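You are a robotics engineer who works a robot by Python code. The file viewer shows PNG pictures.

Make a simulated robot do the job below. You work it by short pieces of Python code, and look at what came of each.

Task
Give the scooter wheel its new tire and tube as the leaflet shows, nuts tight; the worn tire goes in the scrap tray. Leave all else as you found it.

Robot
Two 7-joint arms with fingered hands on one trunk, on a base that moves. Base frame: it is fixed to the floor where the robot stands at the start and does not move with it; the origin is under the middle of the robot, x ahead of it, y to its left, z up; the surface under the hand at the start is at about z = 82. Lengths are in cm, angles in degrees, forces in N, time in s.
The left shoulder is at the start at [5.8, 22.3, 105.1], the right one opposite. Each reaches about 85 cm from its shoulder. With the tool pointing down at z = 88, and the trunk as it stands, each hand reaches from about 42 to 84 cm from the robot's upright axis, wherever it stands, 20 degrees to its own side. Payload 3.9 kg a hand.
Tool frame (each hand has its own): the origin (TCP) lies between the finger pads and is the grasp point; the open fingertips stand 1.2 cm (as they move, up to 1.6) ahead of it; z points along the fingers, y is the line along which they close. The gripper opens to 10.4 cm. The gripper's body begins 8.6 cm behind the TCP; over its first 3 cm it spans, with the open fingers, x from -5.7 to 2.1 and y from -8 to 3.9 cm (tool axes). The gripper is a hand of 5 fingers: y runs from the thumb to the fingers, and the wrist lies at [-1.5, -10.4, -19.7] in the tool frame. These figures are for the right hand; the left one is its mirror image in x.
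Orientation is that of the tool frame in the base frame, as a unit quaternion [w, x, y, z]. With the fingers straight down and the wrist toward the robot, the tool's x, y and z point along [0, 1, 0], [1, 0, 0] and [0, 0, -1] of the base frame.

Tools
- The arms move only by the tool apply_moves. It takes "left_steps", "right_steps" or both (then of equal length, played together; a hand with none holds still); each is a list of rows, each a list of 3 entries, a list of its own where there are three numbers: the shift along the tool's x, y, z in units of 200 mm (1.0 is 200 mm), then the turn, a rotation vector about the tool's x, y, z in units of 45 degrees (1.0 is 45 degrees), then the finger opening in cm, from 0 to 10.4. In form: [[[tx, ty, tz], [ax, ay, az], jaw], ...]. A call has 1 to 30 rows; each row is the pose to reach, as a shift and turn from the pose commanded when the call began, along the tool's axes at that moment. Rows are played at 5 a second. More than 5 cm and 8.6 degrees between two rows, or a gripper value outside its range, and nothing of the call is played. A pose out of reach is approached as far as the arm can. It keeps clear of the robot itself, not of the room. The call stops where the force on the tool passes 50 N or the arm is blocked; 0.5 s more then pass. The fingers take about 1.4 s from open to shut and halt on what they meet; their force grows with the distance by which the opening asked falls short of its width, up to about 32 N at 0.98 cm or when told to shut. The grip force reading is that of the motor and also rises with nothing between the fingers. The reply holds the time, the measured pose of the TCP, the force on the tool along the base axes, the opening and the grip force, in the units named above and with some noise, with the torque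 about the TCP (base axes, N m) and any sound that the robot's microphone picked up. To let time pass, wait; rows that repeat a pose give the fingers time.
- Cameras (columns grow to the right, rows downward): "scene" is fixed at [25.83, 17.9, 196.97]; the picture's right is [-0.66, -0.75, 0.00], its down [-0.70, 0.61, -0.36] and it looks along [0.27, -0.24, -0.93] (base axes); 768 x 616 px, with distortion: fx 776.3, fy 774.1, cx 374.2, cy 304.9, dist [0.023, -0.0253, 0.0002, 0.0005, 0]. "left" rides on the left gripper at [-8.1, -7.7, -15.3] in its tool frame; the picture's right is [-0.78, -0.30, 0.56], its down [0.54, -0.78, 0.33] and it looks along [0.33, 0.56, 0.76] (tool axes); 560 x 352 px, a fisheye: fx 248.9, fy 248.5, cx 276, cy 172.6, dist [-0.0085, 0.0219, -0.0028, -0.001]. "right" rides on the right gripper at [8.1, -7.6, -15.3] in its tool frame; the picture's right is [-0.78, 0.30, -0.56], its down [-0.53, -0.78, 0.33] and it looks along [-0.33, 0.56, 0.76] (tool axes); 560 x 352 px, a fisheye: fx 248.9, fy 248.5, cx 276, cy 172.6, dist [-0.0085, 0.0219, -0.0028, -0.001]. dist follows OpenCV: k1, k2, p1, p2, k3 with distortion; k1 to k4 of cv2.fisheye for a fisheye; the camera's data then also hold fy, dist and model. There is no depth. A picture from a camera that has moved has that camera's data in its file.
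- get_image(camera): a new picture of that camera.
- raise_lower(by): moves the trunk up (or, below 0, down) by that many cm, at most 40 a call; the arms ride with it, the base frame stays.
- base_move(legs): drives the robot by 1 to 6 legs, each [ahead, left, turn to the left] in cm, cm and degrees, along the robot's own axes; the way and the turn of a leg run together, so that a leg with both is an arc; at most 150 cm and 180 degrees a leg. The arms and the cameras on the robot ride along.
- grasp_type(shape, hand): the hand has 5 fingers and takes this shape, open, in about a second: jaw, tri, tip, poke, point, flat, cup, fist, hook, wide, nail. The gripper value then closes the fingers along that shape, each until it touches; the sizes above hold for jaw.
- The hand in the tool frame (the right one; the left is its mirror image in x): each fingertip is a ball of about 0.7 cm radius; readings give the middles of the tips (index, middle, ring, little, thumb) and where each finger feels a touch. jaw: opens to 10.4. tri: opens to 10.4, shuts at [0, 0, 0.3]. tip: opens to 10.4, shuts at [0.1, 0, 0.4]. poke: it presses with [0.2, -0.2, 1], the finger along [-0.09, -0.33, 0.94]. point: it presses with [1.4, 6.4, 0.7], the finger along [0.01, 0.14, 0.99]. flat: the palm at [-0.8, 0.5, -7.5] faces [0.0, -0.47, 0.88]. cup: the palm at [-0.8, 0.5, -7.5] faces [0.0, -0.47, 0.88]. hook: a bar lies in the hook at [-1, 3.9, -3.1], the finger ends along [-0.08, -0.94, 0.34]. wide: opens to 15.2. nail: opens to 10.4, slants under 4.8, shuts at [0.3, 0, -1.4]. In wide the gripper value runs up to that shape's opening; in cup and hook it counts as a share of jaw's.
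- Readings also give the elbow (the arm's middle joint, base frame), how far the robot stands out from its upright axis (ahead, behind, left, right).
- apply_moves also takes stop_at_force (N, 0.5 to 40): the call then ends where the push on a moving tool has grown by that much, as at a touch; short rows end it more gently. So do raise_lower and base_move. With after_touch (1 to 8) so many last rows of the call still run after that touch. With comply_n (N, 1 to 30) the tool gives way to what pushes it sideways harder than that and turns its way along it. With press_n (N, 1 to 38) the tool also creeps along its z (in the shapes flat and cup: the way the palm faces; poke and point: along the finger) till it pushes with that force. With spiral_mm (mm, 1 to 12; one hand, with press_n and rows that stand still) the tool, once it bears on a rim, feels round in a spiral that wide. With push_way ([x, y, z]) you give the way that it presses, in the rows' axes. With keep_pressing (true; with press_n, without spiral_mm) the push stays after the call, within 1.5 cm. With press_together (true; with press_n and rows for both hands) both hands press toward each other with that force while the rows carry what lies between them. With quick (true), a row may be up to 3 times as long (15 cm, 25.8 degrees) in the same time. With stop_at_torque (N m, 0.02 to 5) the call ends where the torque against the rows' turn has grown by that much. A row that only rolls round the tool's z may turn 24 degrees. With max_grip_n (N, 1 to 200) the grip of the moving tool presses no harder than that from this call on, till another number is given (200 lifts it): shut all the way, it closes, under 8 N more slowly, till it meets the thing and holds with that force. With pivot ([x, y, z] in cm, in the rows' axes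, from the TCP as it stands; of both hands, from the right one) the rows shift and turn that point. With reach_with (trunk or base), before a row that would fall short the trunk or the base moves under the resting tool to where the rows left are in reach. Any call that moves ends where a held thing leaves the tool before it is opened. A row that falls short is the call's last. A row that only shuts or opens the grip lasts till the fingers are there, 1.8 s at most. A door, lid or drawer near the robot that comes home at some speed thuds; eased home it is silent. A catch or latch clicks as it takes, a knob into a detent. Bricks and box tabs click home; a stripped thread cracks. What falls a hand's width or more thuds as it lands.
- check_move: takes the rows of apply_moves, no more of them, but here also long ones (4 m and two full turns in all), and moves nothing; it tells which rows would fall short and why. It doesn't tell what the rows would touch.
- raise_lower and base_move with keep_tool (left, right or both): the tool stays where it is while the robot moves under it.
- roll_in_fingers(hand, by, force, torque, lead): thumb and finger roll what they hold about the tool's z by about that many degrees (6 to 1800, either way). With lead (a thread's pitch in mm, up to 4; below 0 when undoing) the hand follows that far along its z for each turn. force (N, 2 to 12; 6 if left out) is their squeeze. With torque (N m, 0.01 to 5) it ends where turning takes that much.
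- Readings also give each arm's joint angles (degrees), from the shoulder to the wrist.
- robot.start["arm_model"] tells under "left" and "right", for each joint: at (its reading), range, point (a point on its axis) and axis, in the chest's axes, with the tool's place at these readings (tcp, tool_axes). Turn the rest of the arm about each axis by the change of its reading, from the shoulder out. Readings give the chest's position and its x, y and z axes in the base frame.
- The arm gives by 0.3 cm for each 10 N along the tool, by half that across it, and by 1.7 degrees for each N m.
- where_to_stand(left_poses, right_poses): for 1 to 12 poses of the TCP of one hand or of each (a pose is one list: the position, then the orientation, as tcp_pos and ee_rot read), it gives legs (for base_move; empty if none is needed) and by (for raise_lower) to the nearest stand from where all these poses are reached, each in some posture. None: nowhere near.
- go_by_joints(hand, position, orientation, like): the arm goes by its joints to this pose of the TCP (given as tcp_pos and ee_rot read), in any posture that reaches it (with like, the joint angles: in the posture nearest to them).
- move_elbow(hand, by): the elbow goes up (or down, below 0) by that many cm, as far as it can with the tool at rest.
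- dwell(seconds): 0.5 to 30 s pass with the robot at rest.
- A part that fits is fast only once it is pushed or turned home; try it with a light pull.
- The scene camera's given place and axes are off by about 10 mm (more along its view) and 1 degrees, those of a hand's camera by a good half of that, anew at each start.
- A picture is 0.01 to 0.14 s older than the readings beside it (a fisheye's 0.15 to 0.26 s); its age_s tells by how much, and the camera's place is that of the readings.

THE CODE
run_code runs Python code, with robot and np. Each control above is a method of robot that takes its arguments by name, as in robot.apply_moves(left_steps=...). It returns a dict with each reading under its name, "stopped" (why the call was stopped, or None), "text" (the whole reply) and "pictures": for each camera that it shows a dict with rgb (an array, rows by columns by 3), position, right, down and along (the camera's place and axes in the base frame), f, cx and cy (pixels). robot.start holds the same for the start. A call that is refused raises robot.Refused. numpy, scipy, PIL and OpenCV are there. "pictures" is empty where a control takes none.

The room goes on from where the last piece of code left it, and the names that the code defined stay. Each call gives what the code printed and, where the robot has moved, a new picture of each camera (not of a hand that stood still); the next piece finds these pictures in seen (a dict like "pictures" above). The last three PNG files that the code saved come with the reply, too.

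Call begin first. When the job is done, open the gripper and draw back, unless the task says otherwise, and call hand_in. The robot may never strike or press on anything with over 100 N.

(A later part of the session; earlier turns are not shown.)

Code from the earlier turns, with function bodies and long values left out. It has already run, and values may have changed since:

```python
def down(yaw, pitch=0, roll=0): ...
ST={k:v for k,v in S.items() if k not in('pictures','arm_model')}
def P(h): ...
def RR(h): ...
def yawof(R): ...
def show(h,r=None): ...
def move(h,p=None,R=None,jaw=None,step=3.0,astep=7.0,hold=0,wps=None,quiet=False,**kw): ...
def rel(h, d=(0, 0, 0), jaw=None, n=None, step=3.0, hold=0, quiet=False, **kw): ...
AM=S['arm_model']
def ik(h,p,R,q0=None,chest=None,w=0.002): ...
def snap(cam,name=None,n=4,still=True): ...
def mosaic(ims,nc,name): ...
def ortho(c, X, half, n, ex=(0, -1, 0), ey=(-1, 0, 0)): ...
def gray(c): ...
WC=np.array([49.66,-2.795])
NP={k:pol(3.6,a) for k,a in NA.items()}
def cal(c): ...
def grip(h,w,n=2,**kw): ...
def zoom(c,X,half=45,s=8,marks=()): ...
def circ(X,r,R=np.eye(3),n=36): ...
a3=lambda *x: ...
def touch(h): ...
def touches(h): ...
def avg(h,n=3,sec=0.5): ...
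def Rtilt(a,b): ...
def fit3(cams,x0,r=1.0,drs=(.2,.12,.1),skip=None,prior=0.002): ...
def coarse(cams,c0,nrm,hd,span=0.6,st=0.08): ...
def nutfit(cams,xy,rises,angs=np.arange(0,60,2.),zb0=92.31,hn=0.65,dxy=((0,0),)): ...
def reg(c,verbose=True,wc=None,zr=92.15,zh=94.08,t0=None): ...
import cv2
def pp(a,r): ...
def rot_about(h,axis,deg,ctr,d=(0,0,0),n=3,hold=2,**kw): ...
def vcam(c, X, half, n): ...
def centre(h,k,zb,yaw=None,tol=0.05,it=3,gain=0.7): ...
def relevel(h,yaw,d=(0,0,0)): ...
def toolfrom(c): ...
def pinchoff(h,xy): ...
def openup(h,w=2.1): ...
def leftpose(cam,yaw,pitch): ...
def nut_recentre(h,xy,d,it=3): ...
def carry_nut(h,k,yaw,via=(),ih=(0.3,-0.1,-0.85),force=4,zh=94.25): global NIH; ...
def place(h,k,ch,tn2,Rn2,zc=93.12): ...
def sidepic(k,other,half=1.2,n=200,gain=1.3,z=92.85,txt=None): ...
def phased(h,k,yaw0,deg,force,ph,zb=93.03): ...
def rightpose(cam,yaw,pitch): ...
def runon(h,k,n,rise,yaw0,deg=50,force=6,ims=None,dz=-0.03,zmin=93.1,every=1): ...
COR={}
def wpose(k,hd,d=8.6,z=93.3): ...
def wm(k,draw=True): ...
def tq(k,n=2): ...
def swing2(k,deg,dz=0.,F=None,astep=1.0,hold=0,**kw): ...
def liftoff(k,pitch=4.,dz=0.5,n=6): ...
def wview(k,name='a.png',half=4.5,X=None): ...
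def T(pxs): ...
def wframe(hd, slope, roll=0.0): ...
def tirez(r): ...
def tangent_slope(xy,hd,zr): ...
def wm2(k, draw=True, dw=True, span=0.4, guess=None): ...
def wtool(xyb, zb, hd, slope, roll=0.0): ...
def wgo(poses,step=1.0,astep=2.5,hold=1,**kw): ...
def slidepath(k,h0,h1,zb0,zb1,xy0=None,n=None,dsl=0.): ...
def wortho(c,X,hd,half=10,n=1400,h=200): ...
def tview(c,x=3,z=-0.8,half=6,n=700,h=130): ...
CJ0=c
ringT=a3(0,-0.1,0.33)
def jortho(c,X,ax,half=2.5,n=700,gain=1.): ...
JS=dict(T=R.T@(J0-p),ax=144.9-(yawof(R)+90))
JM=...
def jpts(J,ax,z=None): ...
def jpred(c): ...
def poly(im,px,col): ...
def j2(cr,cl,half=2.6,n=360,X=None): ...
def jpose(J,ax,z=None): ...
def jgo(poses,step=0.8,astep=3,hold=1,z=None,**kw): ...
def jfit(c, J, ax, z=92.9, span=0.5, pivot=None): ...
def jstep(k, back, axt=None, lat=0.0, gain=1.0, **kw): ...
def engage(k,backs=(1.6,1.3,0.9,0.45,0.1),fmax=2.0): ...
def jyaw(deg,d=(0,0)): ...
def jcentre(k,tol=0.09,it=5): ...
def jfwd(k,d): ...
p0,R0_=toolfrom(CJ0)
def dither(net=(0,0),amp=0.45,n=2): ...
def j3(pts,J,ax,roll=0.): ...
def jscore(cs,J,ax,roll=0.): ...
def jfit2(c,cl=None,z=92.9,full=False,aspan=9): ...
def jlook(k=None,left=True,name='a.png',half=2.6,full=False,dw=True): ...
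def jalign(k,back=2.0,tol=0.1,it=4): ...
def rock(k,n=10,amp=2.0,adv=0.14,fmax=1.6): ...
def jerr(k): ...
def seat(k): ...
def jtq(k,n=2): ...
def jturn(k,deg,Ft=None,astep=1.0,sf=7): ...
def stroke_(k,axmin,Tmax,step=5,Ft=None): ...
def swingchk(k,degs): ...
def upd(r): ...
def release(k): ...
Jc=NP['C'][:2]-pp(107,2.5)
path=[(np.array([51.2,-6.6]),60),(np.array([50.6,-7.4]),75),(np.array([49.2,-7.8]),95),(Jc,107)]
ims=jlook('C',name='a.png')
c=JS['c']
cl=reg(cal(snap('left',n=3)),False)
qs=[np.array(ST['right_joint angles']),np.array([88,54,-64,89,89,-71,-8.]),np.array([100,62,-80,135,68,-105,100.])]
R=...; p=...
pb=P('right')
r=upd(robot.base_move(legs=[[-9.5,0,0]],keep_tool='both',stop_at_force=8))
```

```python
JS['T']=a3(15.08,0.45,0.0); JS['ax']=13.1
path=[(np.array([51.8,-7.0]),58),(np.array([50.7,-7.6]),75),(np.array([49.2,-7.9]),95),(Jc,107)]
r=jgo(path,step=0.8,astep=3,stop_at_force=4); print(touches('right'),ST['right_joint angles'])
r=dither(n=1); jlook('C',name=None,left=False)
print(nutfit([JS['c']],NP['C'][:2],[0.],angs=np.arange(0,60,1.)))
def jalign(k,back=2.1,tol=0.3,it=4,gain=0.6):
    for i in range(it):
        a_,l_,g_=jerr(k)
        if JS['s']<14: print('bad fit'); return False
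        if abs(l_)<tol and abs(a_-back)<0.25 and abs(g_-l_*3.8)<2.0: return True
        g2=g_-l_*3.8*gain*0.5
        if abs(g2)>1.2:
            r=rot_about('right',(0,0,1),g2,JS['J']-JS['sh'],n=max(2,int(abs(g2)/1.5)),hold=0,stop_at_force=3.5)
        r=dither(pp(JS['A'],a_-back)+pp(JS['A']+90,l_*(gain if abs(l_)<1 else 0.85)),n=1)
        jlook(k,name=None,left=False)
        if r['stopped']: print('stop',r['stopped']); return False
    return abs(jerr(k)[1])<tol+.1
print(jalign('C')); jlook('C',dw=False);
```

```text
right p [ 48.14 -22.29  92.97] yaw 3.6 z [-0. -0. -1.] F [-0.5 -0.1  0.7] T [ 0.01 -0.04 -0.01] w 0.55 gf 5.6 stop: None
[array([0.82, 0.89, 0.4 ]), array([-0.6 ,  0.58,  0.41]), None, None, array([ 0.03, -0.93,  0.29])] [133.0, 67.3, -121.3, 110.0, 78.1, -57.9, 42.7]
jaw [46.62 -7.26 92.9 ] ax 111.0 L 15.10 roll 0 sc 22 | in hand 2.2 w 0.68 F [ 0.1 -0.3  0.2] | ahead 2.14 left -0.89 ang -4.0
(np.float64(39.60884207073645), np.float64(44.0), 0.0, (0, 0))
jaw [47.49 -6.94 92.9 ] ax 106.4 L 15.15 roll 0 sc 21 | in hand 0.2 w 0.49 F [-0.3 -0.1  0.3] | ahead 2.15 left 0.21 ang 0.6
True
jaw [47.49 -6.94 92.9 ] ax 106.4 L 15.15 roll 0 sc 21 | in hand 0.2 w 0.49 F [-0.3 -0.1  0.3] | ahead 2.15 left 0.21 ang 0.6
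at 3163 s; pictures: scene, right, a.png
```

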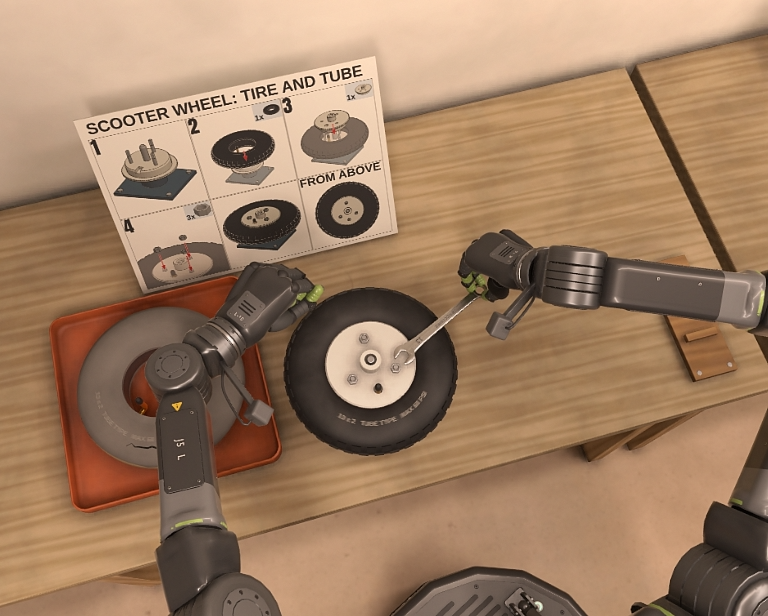

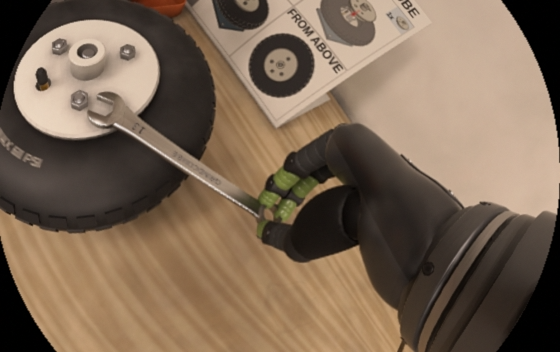

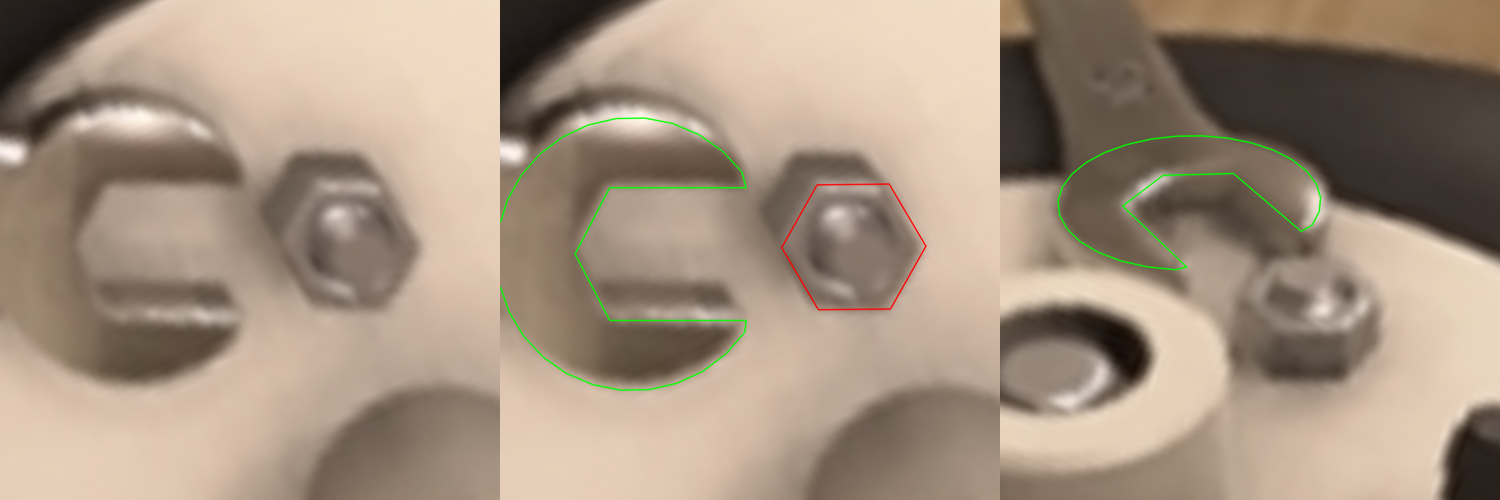

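```python
def ringview(c,half=2.2,n=480):
    p,R=toolfrom(c); X=p+R@a3(0,-0.1,-0.1); im=ortho(c,X,half,n,ex=R[:,0],ey=R[:,1]).copy(); im=np.clip(im*1.3,0,255).astype(np.uint8)
    cv2.circle(im,(n//2,n//2),int(n/2/half*1.0),(255,0,0),1); return im
cl=reg(cal(snap('left',n=4)),False); c=JS['c']; p,R=toolfrom(c)
a=avg('right',3); print(a,ST['right_gripper_width'])
mk=[(p+a['tips'][[0,1,4]]@R.T,(255,0,0)),(circ(p+R@a3(0,-.1,-.1),1,np.eye(3)),(0,255,0))]
mosaic([ringview(CJ0),ringview(c),zoom(cl,p+R@ringT,20,12,mk)],3,'a.png')
```

```text
{'F': array([-0.03,  0.15, -0.1 ]), 'T': array([ 0.01, -0.01,  0.  ]), 'touch': [array([0.78, 0.91, 0.4 ]), array([-0.6 ,  0.57,  0.41]), None, None, array([ 0.01, -0.91,  0.26])], 'tips': array([[ 0.85,  0.98,  0.36],
       [-0.91,  0.79,  0.38],
       [-2.52, -0.38, -6.55],
       [-3.63, -0.52, -7.  ],
       [-0.01, -1.27,  0.27]])} 0.49
at 3165 s; pictures: scene, a.png
```

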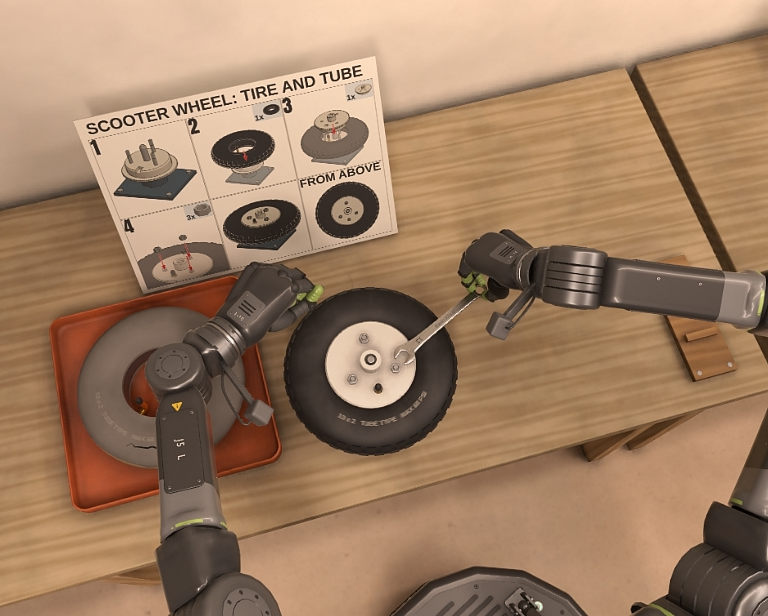

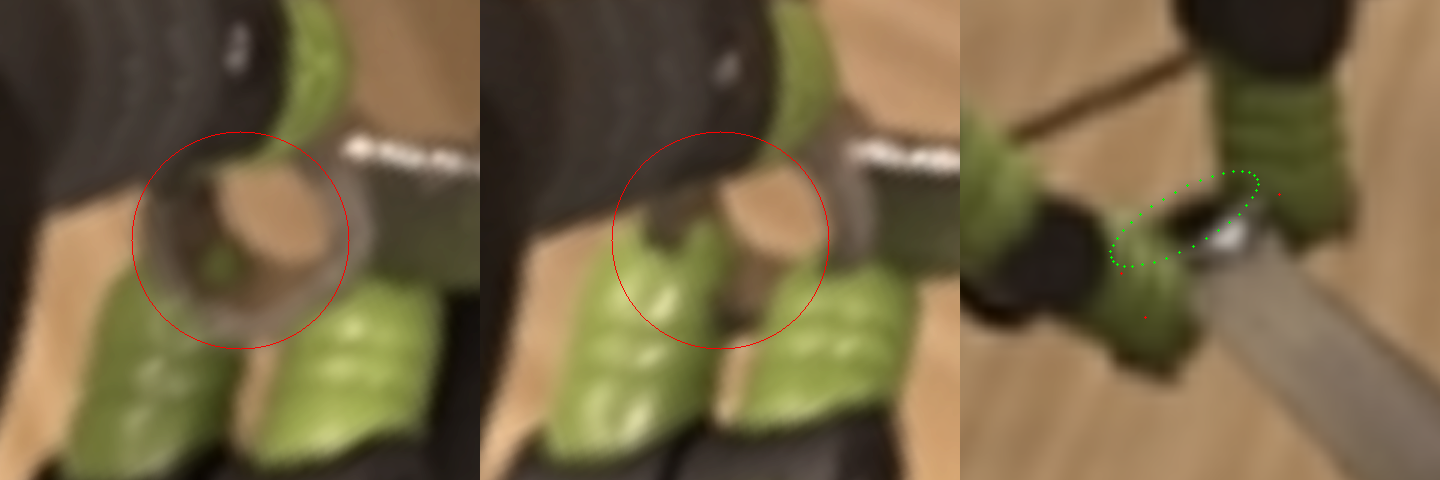

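```python
JS['T']=a3(15.08,0.0,0.0); JS['ax']=15.1
path=[(np.array([47.3,-8.0]),112),(np.array([45.9,-7.7]),128),(np.array([44.5,-6.5]),145),(np.array([42.9,-4.4]),145)]
r=jgo(path,step=1.0,astep=4,stop_at_force=4); print(touches('right'),ST['right_joint angles'])
ims=jlook(None)
J=JS['J']; dv=pp(JS['A']-15.1,1); rel_=J[:2]-WC[:2]; print('chord distance %.2f jaw past middle %.2f'%(abs(rel_@pp(JS['A']+74.9,1)),rel_@dv))
mosaic(ims+[ringview(JS['c'])],4,'a.png')
```

```text
right p [ 52.46 -16.09  92.99] yaw 39.7 z [ 0. -0. -1.] F [ 0.7 -1.   0.8] T [-0.01 -0.02  0.  ] w 0.46 gf 5.6 stop: None
[array([0.83, 0.81, 0.4 ]), array([-0.7 ,  0.55,  0.37]), None, None, array([-0.07, -0.88,  0.26])] [118.3, 57.1, -109.4, 92.3, 105.5, -50.8, -8.4]
jaw [41.96 -5.22 92.9 ] ax 149.1 L 15.10 roll 0 sc 22 | in hand 4.3 w 0.46 F [-0.7 -0.  -0.4]
chord distance 7.22 jaw past middle 3.61
at 3170 s; pictures: scene, right, a.png
```

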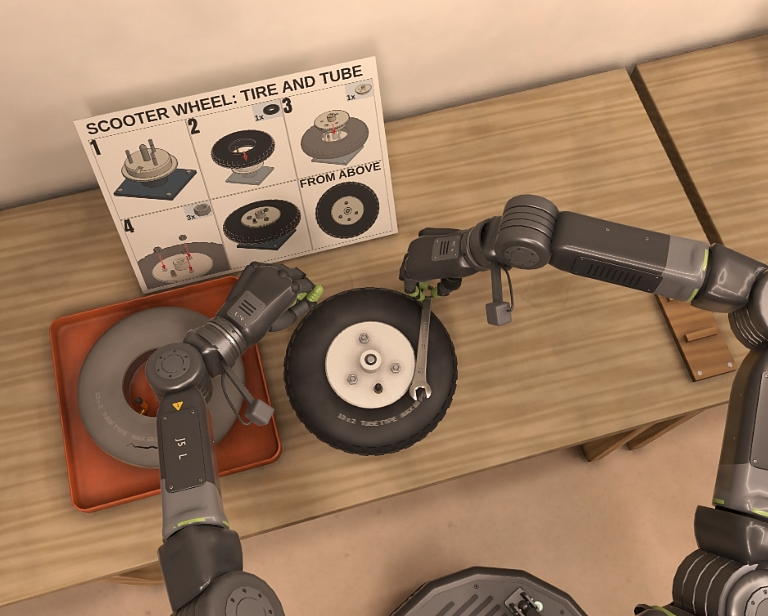

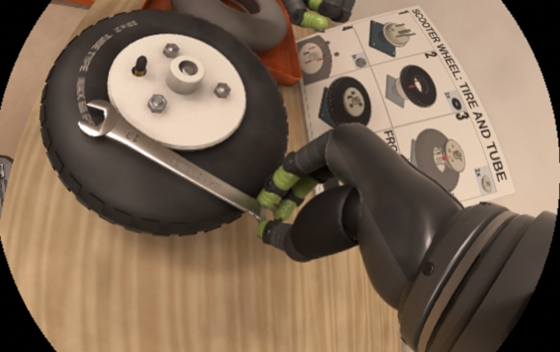

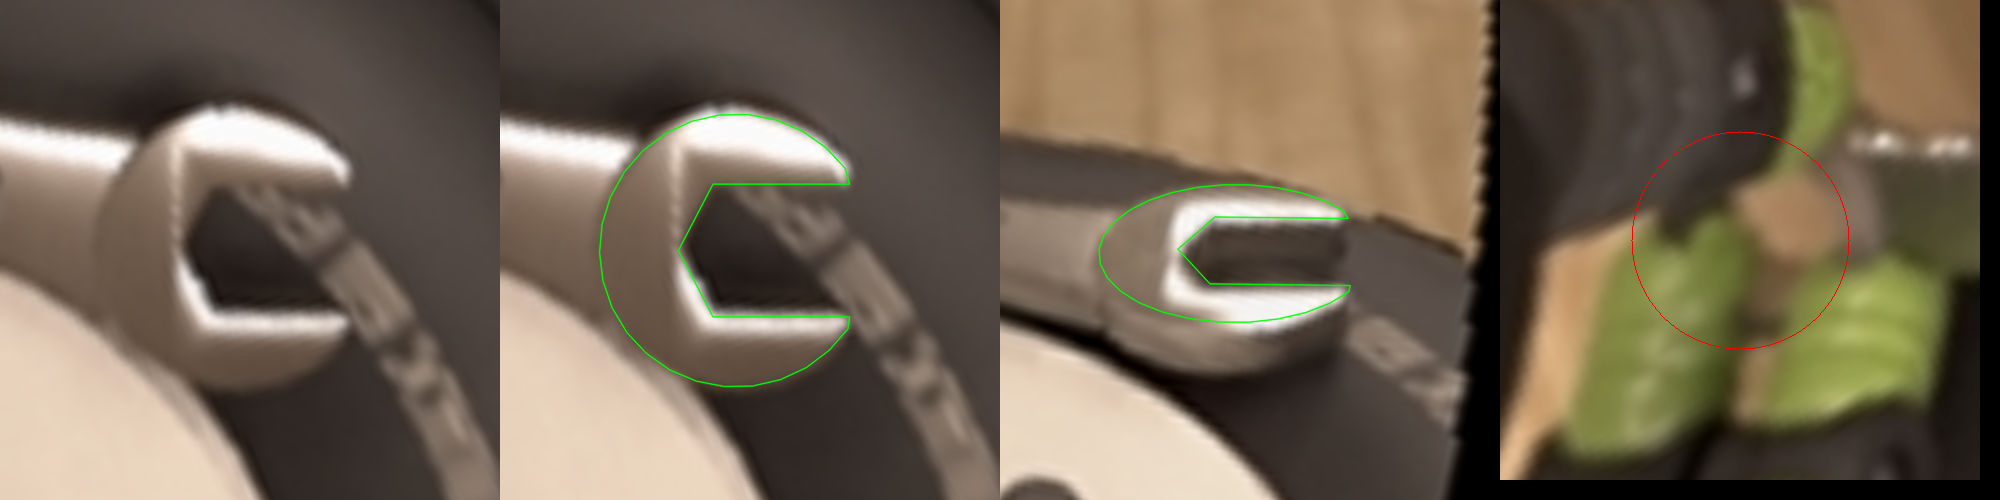

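```python
r=rel('right',(0,0,-0.1),hold=1,quiet=True)
r=grip('right',0,2,max_grip_n=3); r=grip('right',1.6,2); r=grip('right',2.4,2); r=grip('right',3.4,2); print(touch('right'))
upd(robot.dwell(seconds=1.0)); c=reg(cal(snap('right',n=3))); cl=reg(cal(snap('left',n=4))); p,R=toolfrom(c)
def ringmeas(cams,guess,hd):
    c0=coarse(cams,guess,a3(0,0,1),hd,span=0.72)
    x,e=fit3(cams,np.r_[c0,0,0],drs=(.2,.12,.1),skip=hd,prior=0.05); Rn=Rtilt(*x[3:5]); print('ring top',x,e)
    return x,Rn
x,Rn=ringmeas([c,cl],p+R@a3(0,-.1,0),134); print('in tool',R.T@(x[:3]-p),p)
mk=[(circ(x[:3],1,Rn),(0,255,0)),(circ(x[:3]-.9*Rn[:,2],1,Rn),(0,0,255)),(p+np.array(ST['right_fingertips'])[[0,1,4]]@R.T,(255,0,0))]
mosaic([zoom(c,x[:3],45,7,mk),zoom(cl,x[:3],35,9,mk)],2,'a.png')
```

```text
no touch
reg right [-0.01  0.09 -0.12] 36 91
reg left [ 0.   -0.19 -0.12] 34 85
ring top [ 52.3  -15.94  92.81   0.19   0.01] 0.013217595573456364
in tool [ 0.14 -0.11 -0.13] [ 52.48 -15.98  92.68]
at 3176 s; pictures: scene, right, a.png
```

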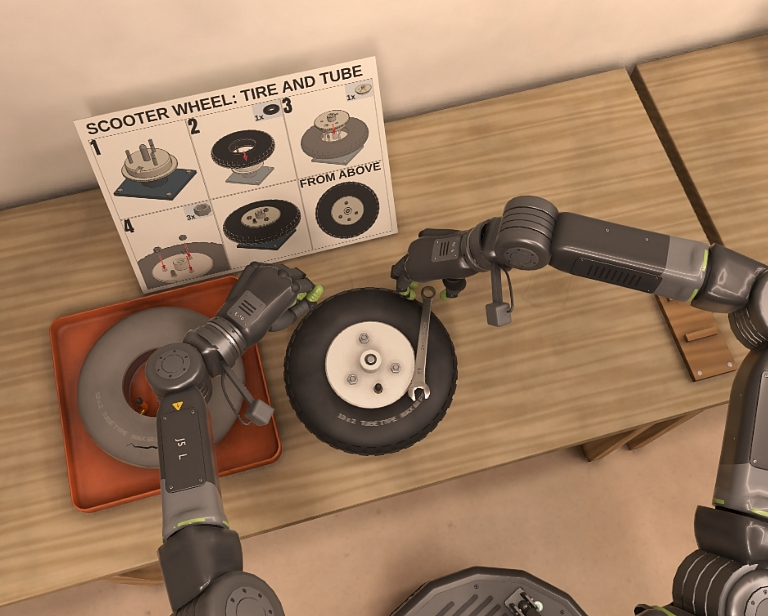

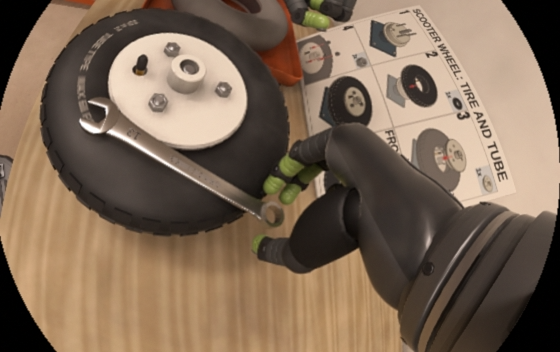

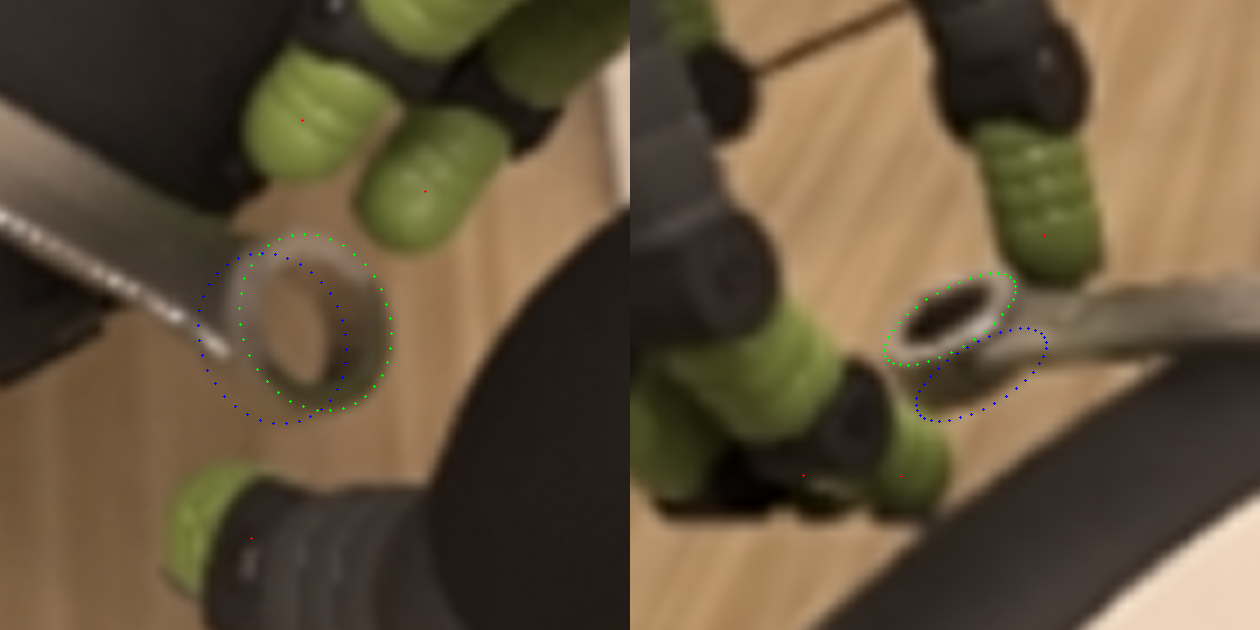

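```python
r=rot_about('right',(0,0,1),4,P('right')+RR('right')@ringT,d=RR('right')@a3(0.1,0,0.17),n=3,hold=2,stop_at_force=3)
upd(robot.dwell(seconds=0.5)); c=reg(cal(snap('right',n=2))); p,R=toolfrom(c); print('ring top in tool',R.T@(x[:3]-p))
r=grip('right',0,4,max_grip_n=5); r=grip('right',0,2,max_grip_n=8); show('right'); print(touches('right'))
jlook(None,name=None,left=False); CJ1=JS['c']
ZT=92.9; JS['T']=a3(15.08,0.0,0.0); JS['ax']=15.1
r=rel('right',(0,0,0.35),n=2,quiet=True)
path=[(np.array([44.6,-6.3]),145),(np.array([46.2,-7.5]),128),(np.array([47.5,-7.8]),112),(Jc,107)]
r=jgo(path,step=1.0,astep=4,stop_at_force=4); print(touches('right'),ST['right_joint angles'])
def jerr(k):
    d=NP[k][:2]-JS['J'][:2]; return d@pp(JS['A'],1),d@pp(JS['A']+90,1)+0.06,(COR[k]-JS['A']+30)%60-30
COR['C']=46
r=dither(n=1); jlook('C',name=None,left=False)
print(jalign('C')); ims=jlook('C',dw=False); mosaic(ims+[ringview(CJ1),ringview(JS['c'])],3,'a.png')
```

```text
reg right [ 0.12  0.08 -0.09] 36 89
ring top in tool [ 0.26 -0.29 -0.14]
right p [ 52.64 -16.09  92.82] yaw 42.2 z [ 0.  0. -1.] F [1.2 0.3 0.3] T [ 0.01  0.01 -0.02] w 0.88 gf 7.7 stop: None
[array([0.78, 1.1 , 0.42]), array([-0.54,  0.8 ,  0.35]), None, None, array([ 0.13, -0.67,  0.31])]
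jaw [41.99 -5.13 92.9 ] ax 149.3 L 15.15 roll 0 sc 22 | in hand 1.9 w 0.98 F [-0.   0.3 -0.1]
right p [ 47.95 -22.39  92.83] yaw 2.4 z [ 0.  0. -1.] F [ 0.1  0.1 -0.7] T [ 0.01 -0.01 -0.01] w 0.68 gf 8.3 stop: None
[array([0.76, 1.28, 0.4 ]), array([-0.7 ,  0.67,  0.19]), None, None, array([-0.01, -0.51,  0.21])] [124.2, 68.7, -112.5, 110.1, 74.7, -60.3, 44.2]
jaw [45.48 -7.17 92.9 ] ax 114.8 L 15.40 roll 0 sc 10 | in hand 7.3 w 0.65 F [-0.2  0.7 -0. ] | ahead 1.51 left -2.11 ang -8.8
bad fit
False
jaw [45.43 -7.23 92.9 ] ax 115.0 L 15.35 roll 0 sc 10 | in hand 7.5 w 0.65 F [-0.2  0.7 -0. ] | ahead 1.53 left -2.18 ang -9.0
at 3189 s; pictures: scene, right, a.png
```

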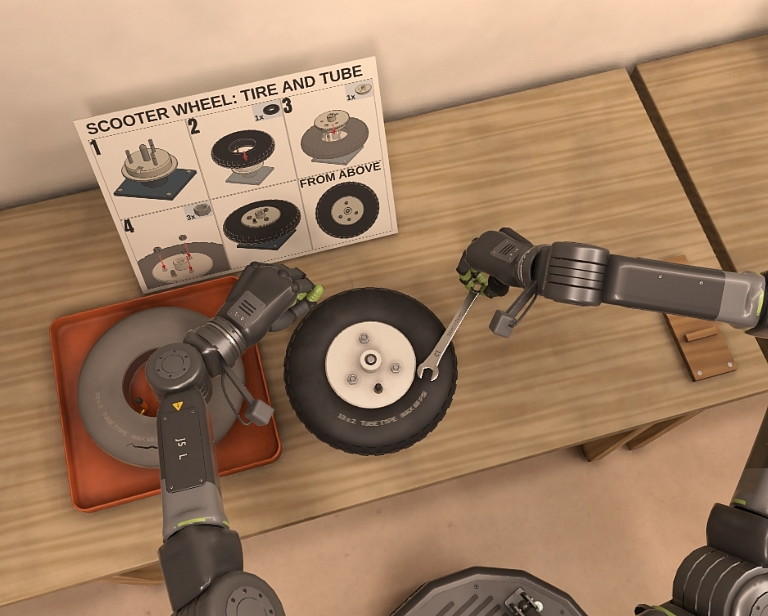

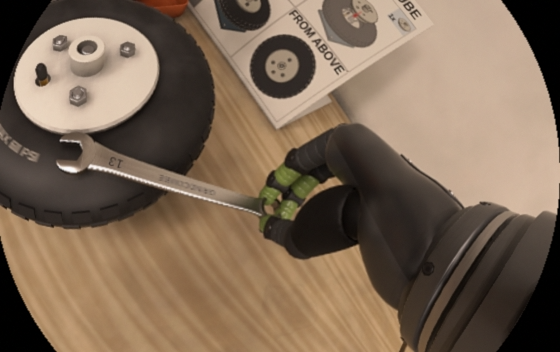

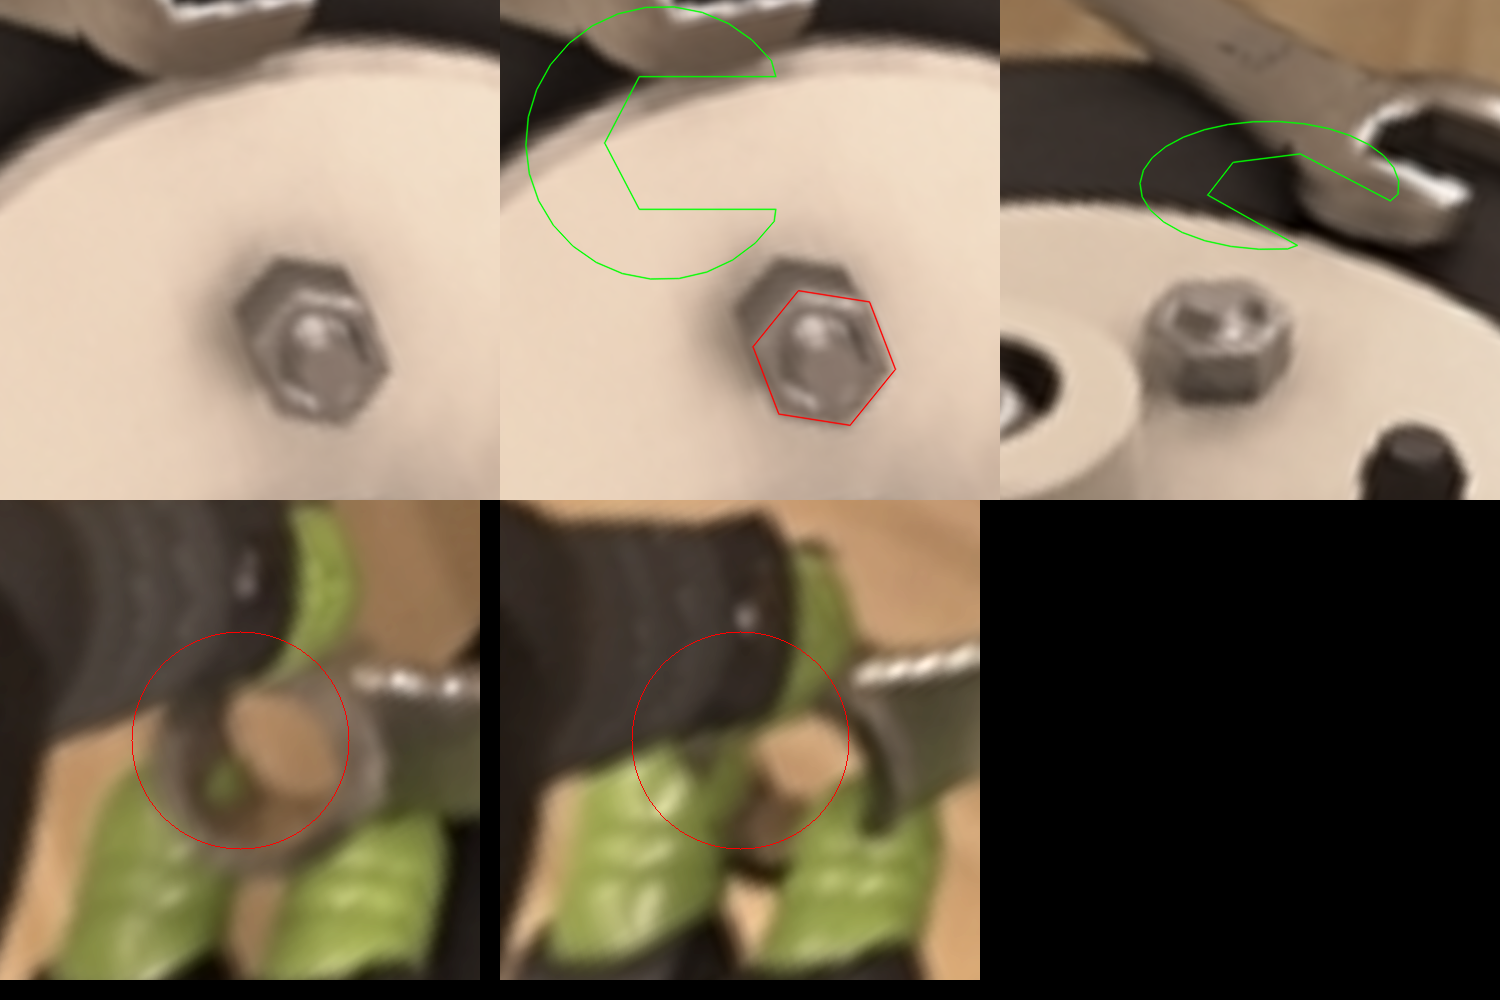

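```python
p0=P('right'); z=p0[2]
wps=[(p0+[0.3,0.5,0],down(14)),(a3(50.3,-19.0,z),down(30)),(a3(52.5,-16.0,z),down(43))]
r=move('right',wps=wps,step=0.7,astep=3,hold=1,stop_at_force=4); print(touches('right'))
ims=jlook(None); J=JS['J']; dv=pp(JS['A']-15.1,1); rel_=J[:2]-WC[:2]; print('chord distance %.2f jaw past middle %.2f'%(abs(rel_@pp(JS['A']+74.9,1)),rel_@dv))
mosaic(ims+[ringview(JS['c'])],4,'a.png')
```

```text
right p [ 52.62 -16.05  92.99] yaw 42.9 z [ 0.   -0.01 -1.  ] F [-0.2  0.7 -0.6] T [-0.01  0.04  0.06] w 0.5 gf 7.8 stop: None
[array([0.73, 1.07, 0.41]), array([-0.65,  0.75,  0.15]), None, None, array([-0.04, -0.58,  0.27])]
jaw [42.68 -4.83 92.9 ] ax 146.6 L 14.95 roll 0 sc 7 | in hand -1.3 w 0.55 F [-0.4 -0.3 -0.1]
chord distance 6.57 jaw past middle 3.11
at 3194 s; pictures: scene, right, a.png
```

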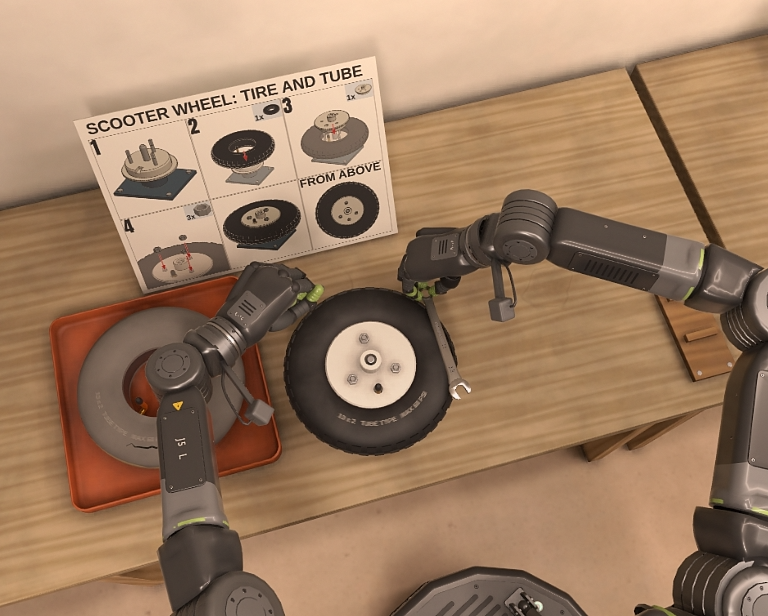

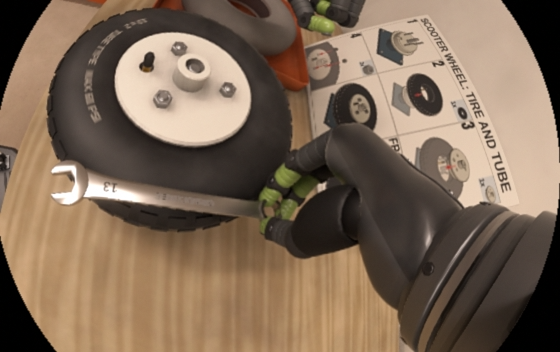

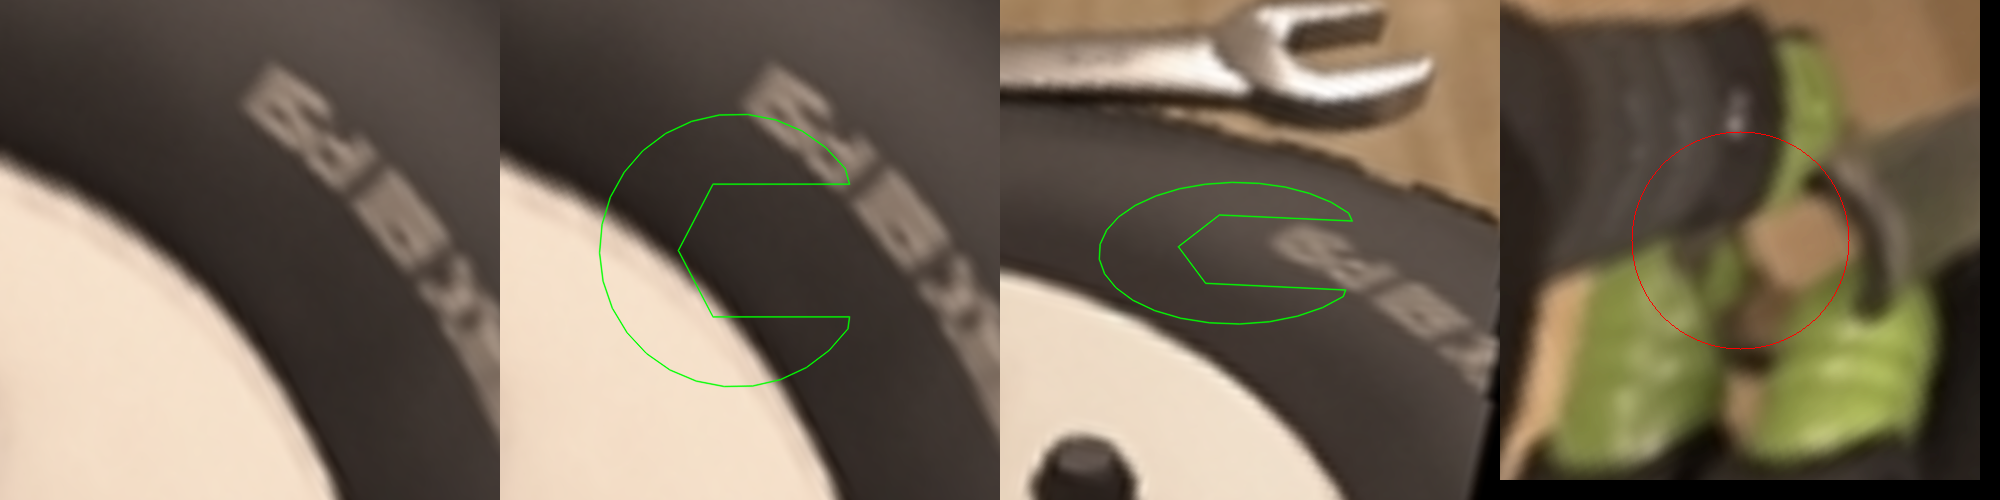

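```python
c=JS['c']; cl=reg(cal(snap('left',n=3)),False); p,R=toolfrom(c); cs=cal(snap('scene',n=2))
Xg=a3(38.5,-9.7,92.3)
from scipy.optimize import minimize
def jfree(cams,rw,d0,z0,r0s=(-30,-15,0,15,30)):
    cs_=[(c_,gray(c_)) for c_ in cams]; best=(-1,)
    mk=lambda d,L,z: np.r_[rw[:2]+pp(d,L),z]
    for r0 in r0s:
        for d in d0+np.arange(-5,5.1,.5):
            for z in z0+np.arange(-1.2,1.21,.15):
                v=jscore(cs_,mk(d,15.05,z),d+15.1,r0)
                if v>best[0]: best=(v,d,z,r0)
    x0=np.array([best[1]/3.8,15.05,best[2],best[3]/40])
    o=minimize(lambda x:-jscore(cs_,mk(x[0]*3.8,x[1],x[2]),x[0]*3.8+15.1,x[3]*40),x0,method='Nelder-Mead',options=dict(initial_simplex=x0+np.vstack([np.zeros(4),np.eye(4)*.08]),xatol=.005,fatol=.01))
    x=o.x; return mk(x[0]*3.8,x[1],x[2]),x[0]*3.8+15.1,x[3]*40,-o.fun
rw=p+R@ringT; J,ax,roll,s=jfree([c,cl],rw,156,92.6); print(rw,J,ax,roll,s)
ims=[]
for c_ in (c,cl):
    im,to,frm=vcam(c_,J,3,480); poly(im,to(j3(JM,J,ax,roll)),(0,255,0)); ims.append(im)
ims.append(zoom(cl,rw,20,12)); ims+=[vcam(c,(J+rw)/2,9,480)[0],vcam(cl,(J+rw)/2,9,480)[0],zoom(c,rw,24,10)]
mosaic(ims,3,'a.png')
for t in np.arange(2,15,1.5): q=rw+(J-[0,0,.3]-rw)*t/15.1; rr=np.linalg.norm(q[:2]-WC[:2]); print(t,q,round(rr,2),round(float(tirez(rr)),2))
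```

```text
[ 52.59 -16.02  92.37] [38.84 -9.69 92.28] 170.38953753196088 2.026606528720574 23.66155242919922
2.0 [ 50.77 -15.18  92.32] 12.44 90.16
3.5 [ 49.4  -14.55  92.28] 11.76 91.18
5.0 [ 48.04 -13.92  92.24] 11.25 91.6
6.5 [ 46.67 -13.3   92.2 ] 10.92 91.8
8.0 [ 45.31 -12.67  92.16] 10.79 91.86
9.5 [ 43.94 -12.04  92.13] 10.87 91.82
11.0 [ 42.58 -11.41  92.09] 11.15 91.66
12.5 [ 41.21 -10.78  92.05] 11.63 91.31
14.0 [ 39.85 -10.15  92.01] 12.27 90.52
at 3194 s; pictures: a.png
```

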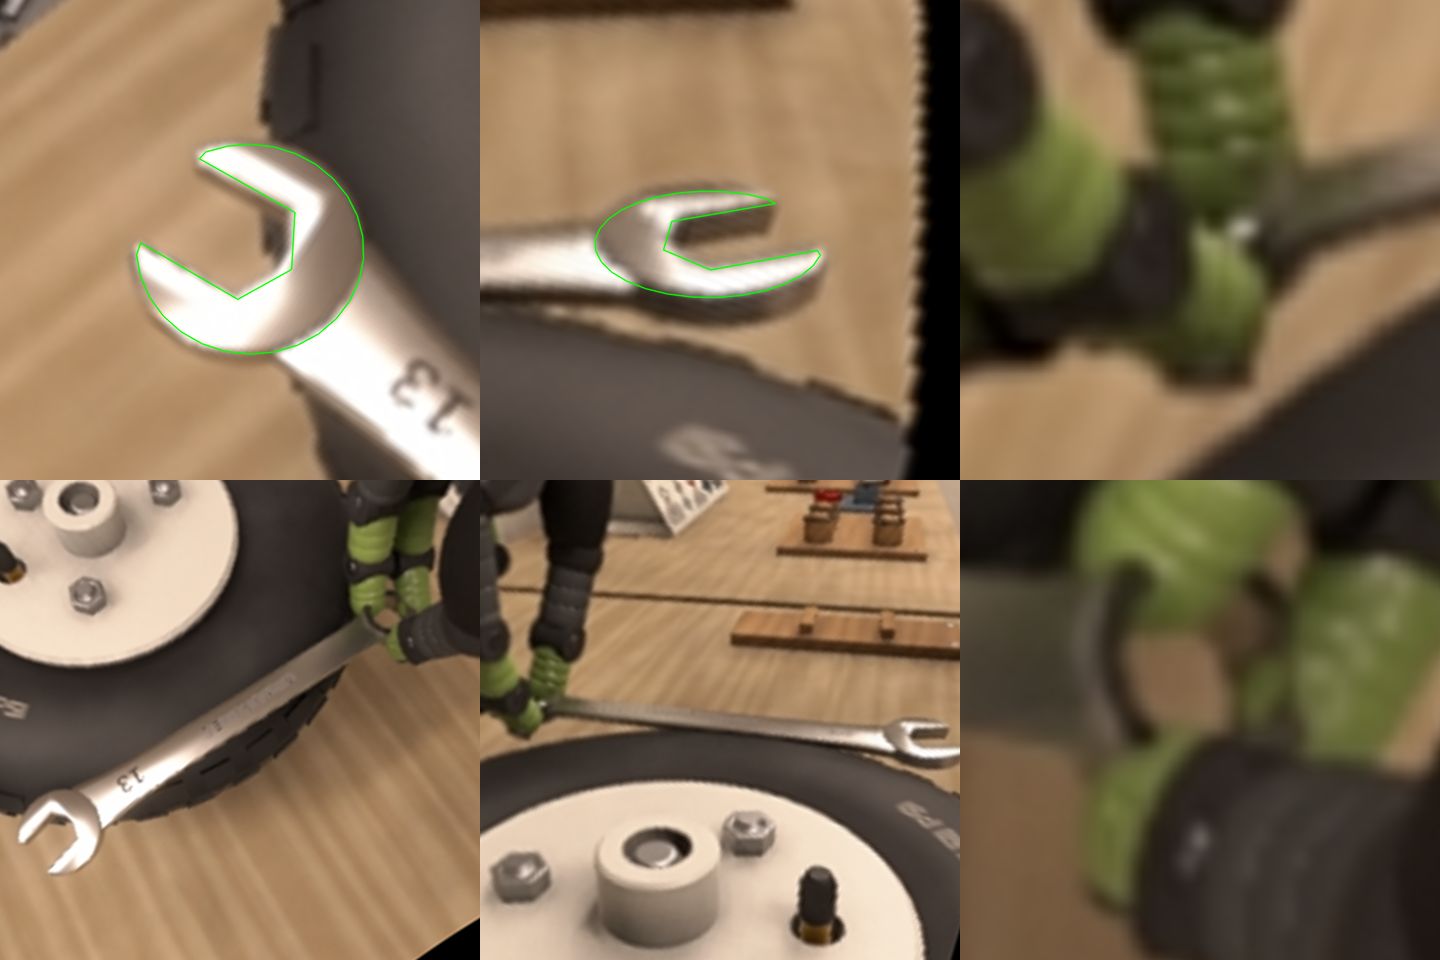

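```python
WST=dict(d=155.3,z=92.28)
def wlook(dexp=None,draw=True,name='a.png'):
    upd(robot.dwell(seconds=0.5)); c=reg(cal(snap('right',n=2)),False); cl=reg(cal(snap('left',n=2)),False); p,R=toolfrom(c); rw=p+R@ringT; JS['c']=c; JS['sh']=p-P('right')
    d0=WST['d'] if dexp is None else dexp
    cs_=[(c,gray(c))]; ds=d0+np.arange(-16,16.1,.4); v=[jscore(cs_,np.r_[rw[:2]+pp(d,15.08),92.7],d+15.1) for d in ds]; d0=ds[int(np.argmax(v))]
    J,ax,roll,s=jfree([c,cl],rw,d0,92.7,r0s=(-10,0,10)); WST.update(d=ax-15.1,z=J[2],rw=rw); JS['J'],JS['A'],JS['s']=J,ax,s
    rel_=J[:2]-WC[:2]; print('ring',rw,'jaw',J,'r %.2f'%np.linalg.norm(rel_),'dir %.1f in hand %.1f roll %.0f sc %.0f'%(ax-15.1,ax-15.1-yawof(R)-90,roll,s),'chord %.2f past %.2f'%(abs(rel_@pp(ax+74.9,1)),rel_@pp(ax-15.1,1)),'w',ST['right_gripper_width'],'F',R.T@np.array(ST['right_mean force']))
    if draw:
        ims=[]
        for c_ in (c,cl):
            im,to,frm=vcam(c_,J,3,480); poly(im,to(j3(JM,J,ax,roll)),(0,255,0)); ims.append(im)
        mosaic(ims+[ringview(c)],3,name)
def ringto(poses,step=0.6,astep=2.5,**kw):
    wps=[(np.array(q,float)-down(y)@ringT-JS['sh'],down(y)) for q,y in poses]
    return move('right',wps=wps,step=step,astep=astep,hold=1,stop_at_force=4,**kw)
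poses=[]
for a_ in (10,20,30):
    d=155.3-a_; cp=WC[:2]+pp(d+90,10.75); poses.append((np.r_[cp-pp(d,8.1+np.radians(a_)*10.75),92.45],42.9-a_*1.15))
print(poses)
r=ringto(poses); wlook(125)
```

```text
[(array([ 51.74, -17.31,  92.45]), 31.4), (array([ 50.52, -18.77,  92.45]), 19.9), (array([ 48.82, -20.21,  92.45]), 8.399999999999999)]
right p [ 48.93 -20.44  92.98] yaw 8.4 z [ 0.  0. -1.] F [-0.4  0.1  1.1] T [0.01 0.04 0.02] w 0.54 gf 8.3 stop: None
ring [ 48.9  -20.3   92.49] jaw [41.5  -7.06 92.83] r 9.21 dir 119.2 in hand 20.8 roll -0 sc 21 chord 9.21 past 0.26 w 0.55 F [-0.1  -0.11  0.15]
at 3198 s; pictures: scene, right, a.png
```

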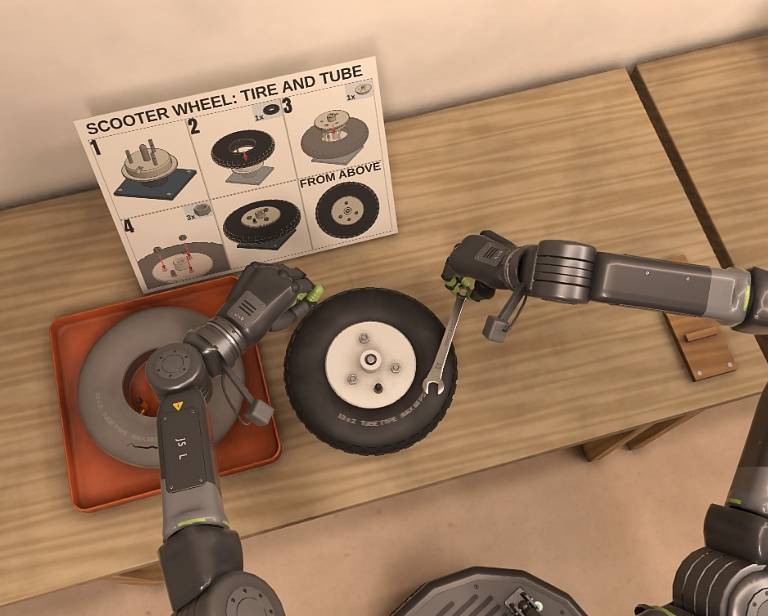

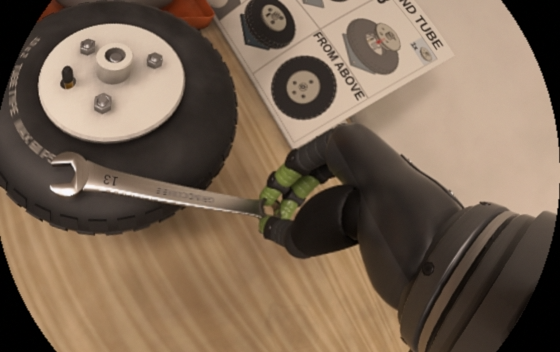

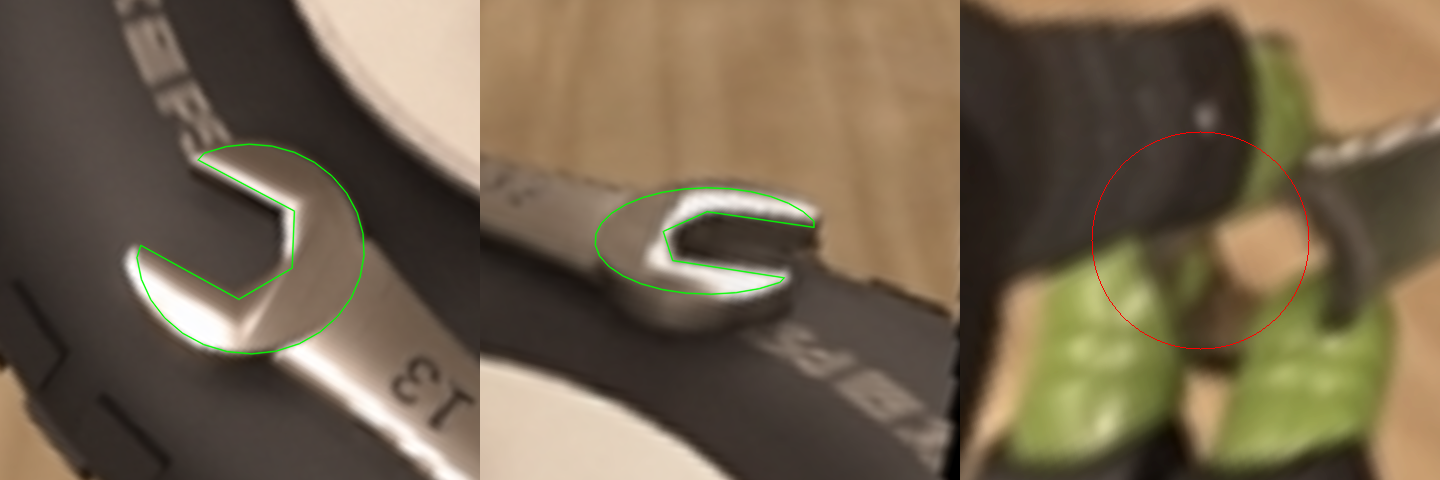

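```python
poses=[]
for J_,d in (((41.75,-6.2),125),((42.0,-5.1),132)):
    poses.append((np.r_[np.array(J_)-pp(d,15.1),92.45],d-90-21))
r=ringto(poses); wlook(132)
```

```text
right p [ 52.17 -16.2   92.85] yaw 21.0 z [ 0. -0. -1.] F [-0.1 -0.2 -1.1] T [ 0.01  0.01 -0.01] w 0.34 gf 4.8 stop: None
ring [ 52.1  -16.37  92.51] jaw [42.09 -4.9  92.81] r 7.86 dir 131.1 in hand 20.3 roll 1 sc 23 chord 7.09 past 3.39 w 0.29 F [-0.26 -0.07  0.13]
at 3201 s; pictures: scene, right, a.png
```

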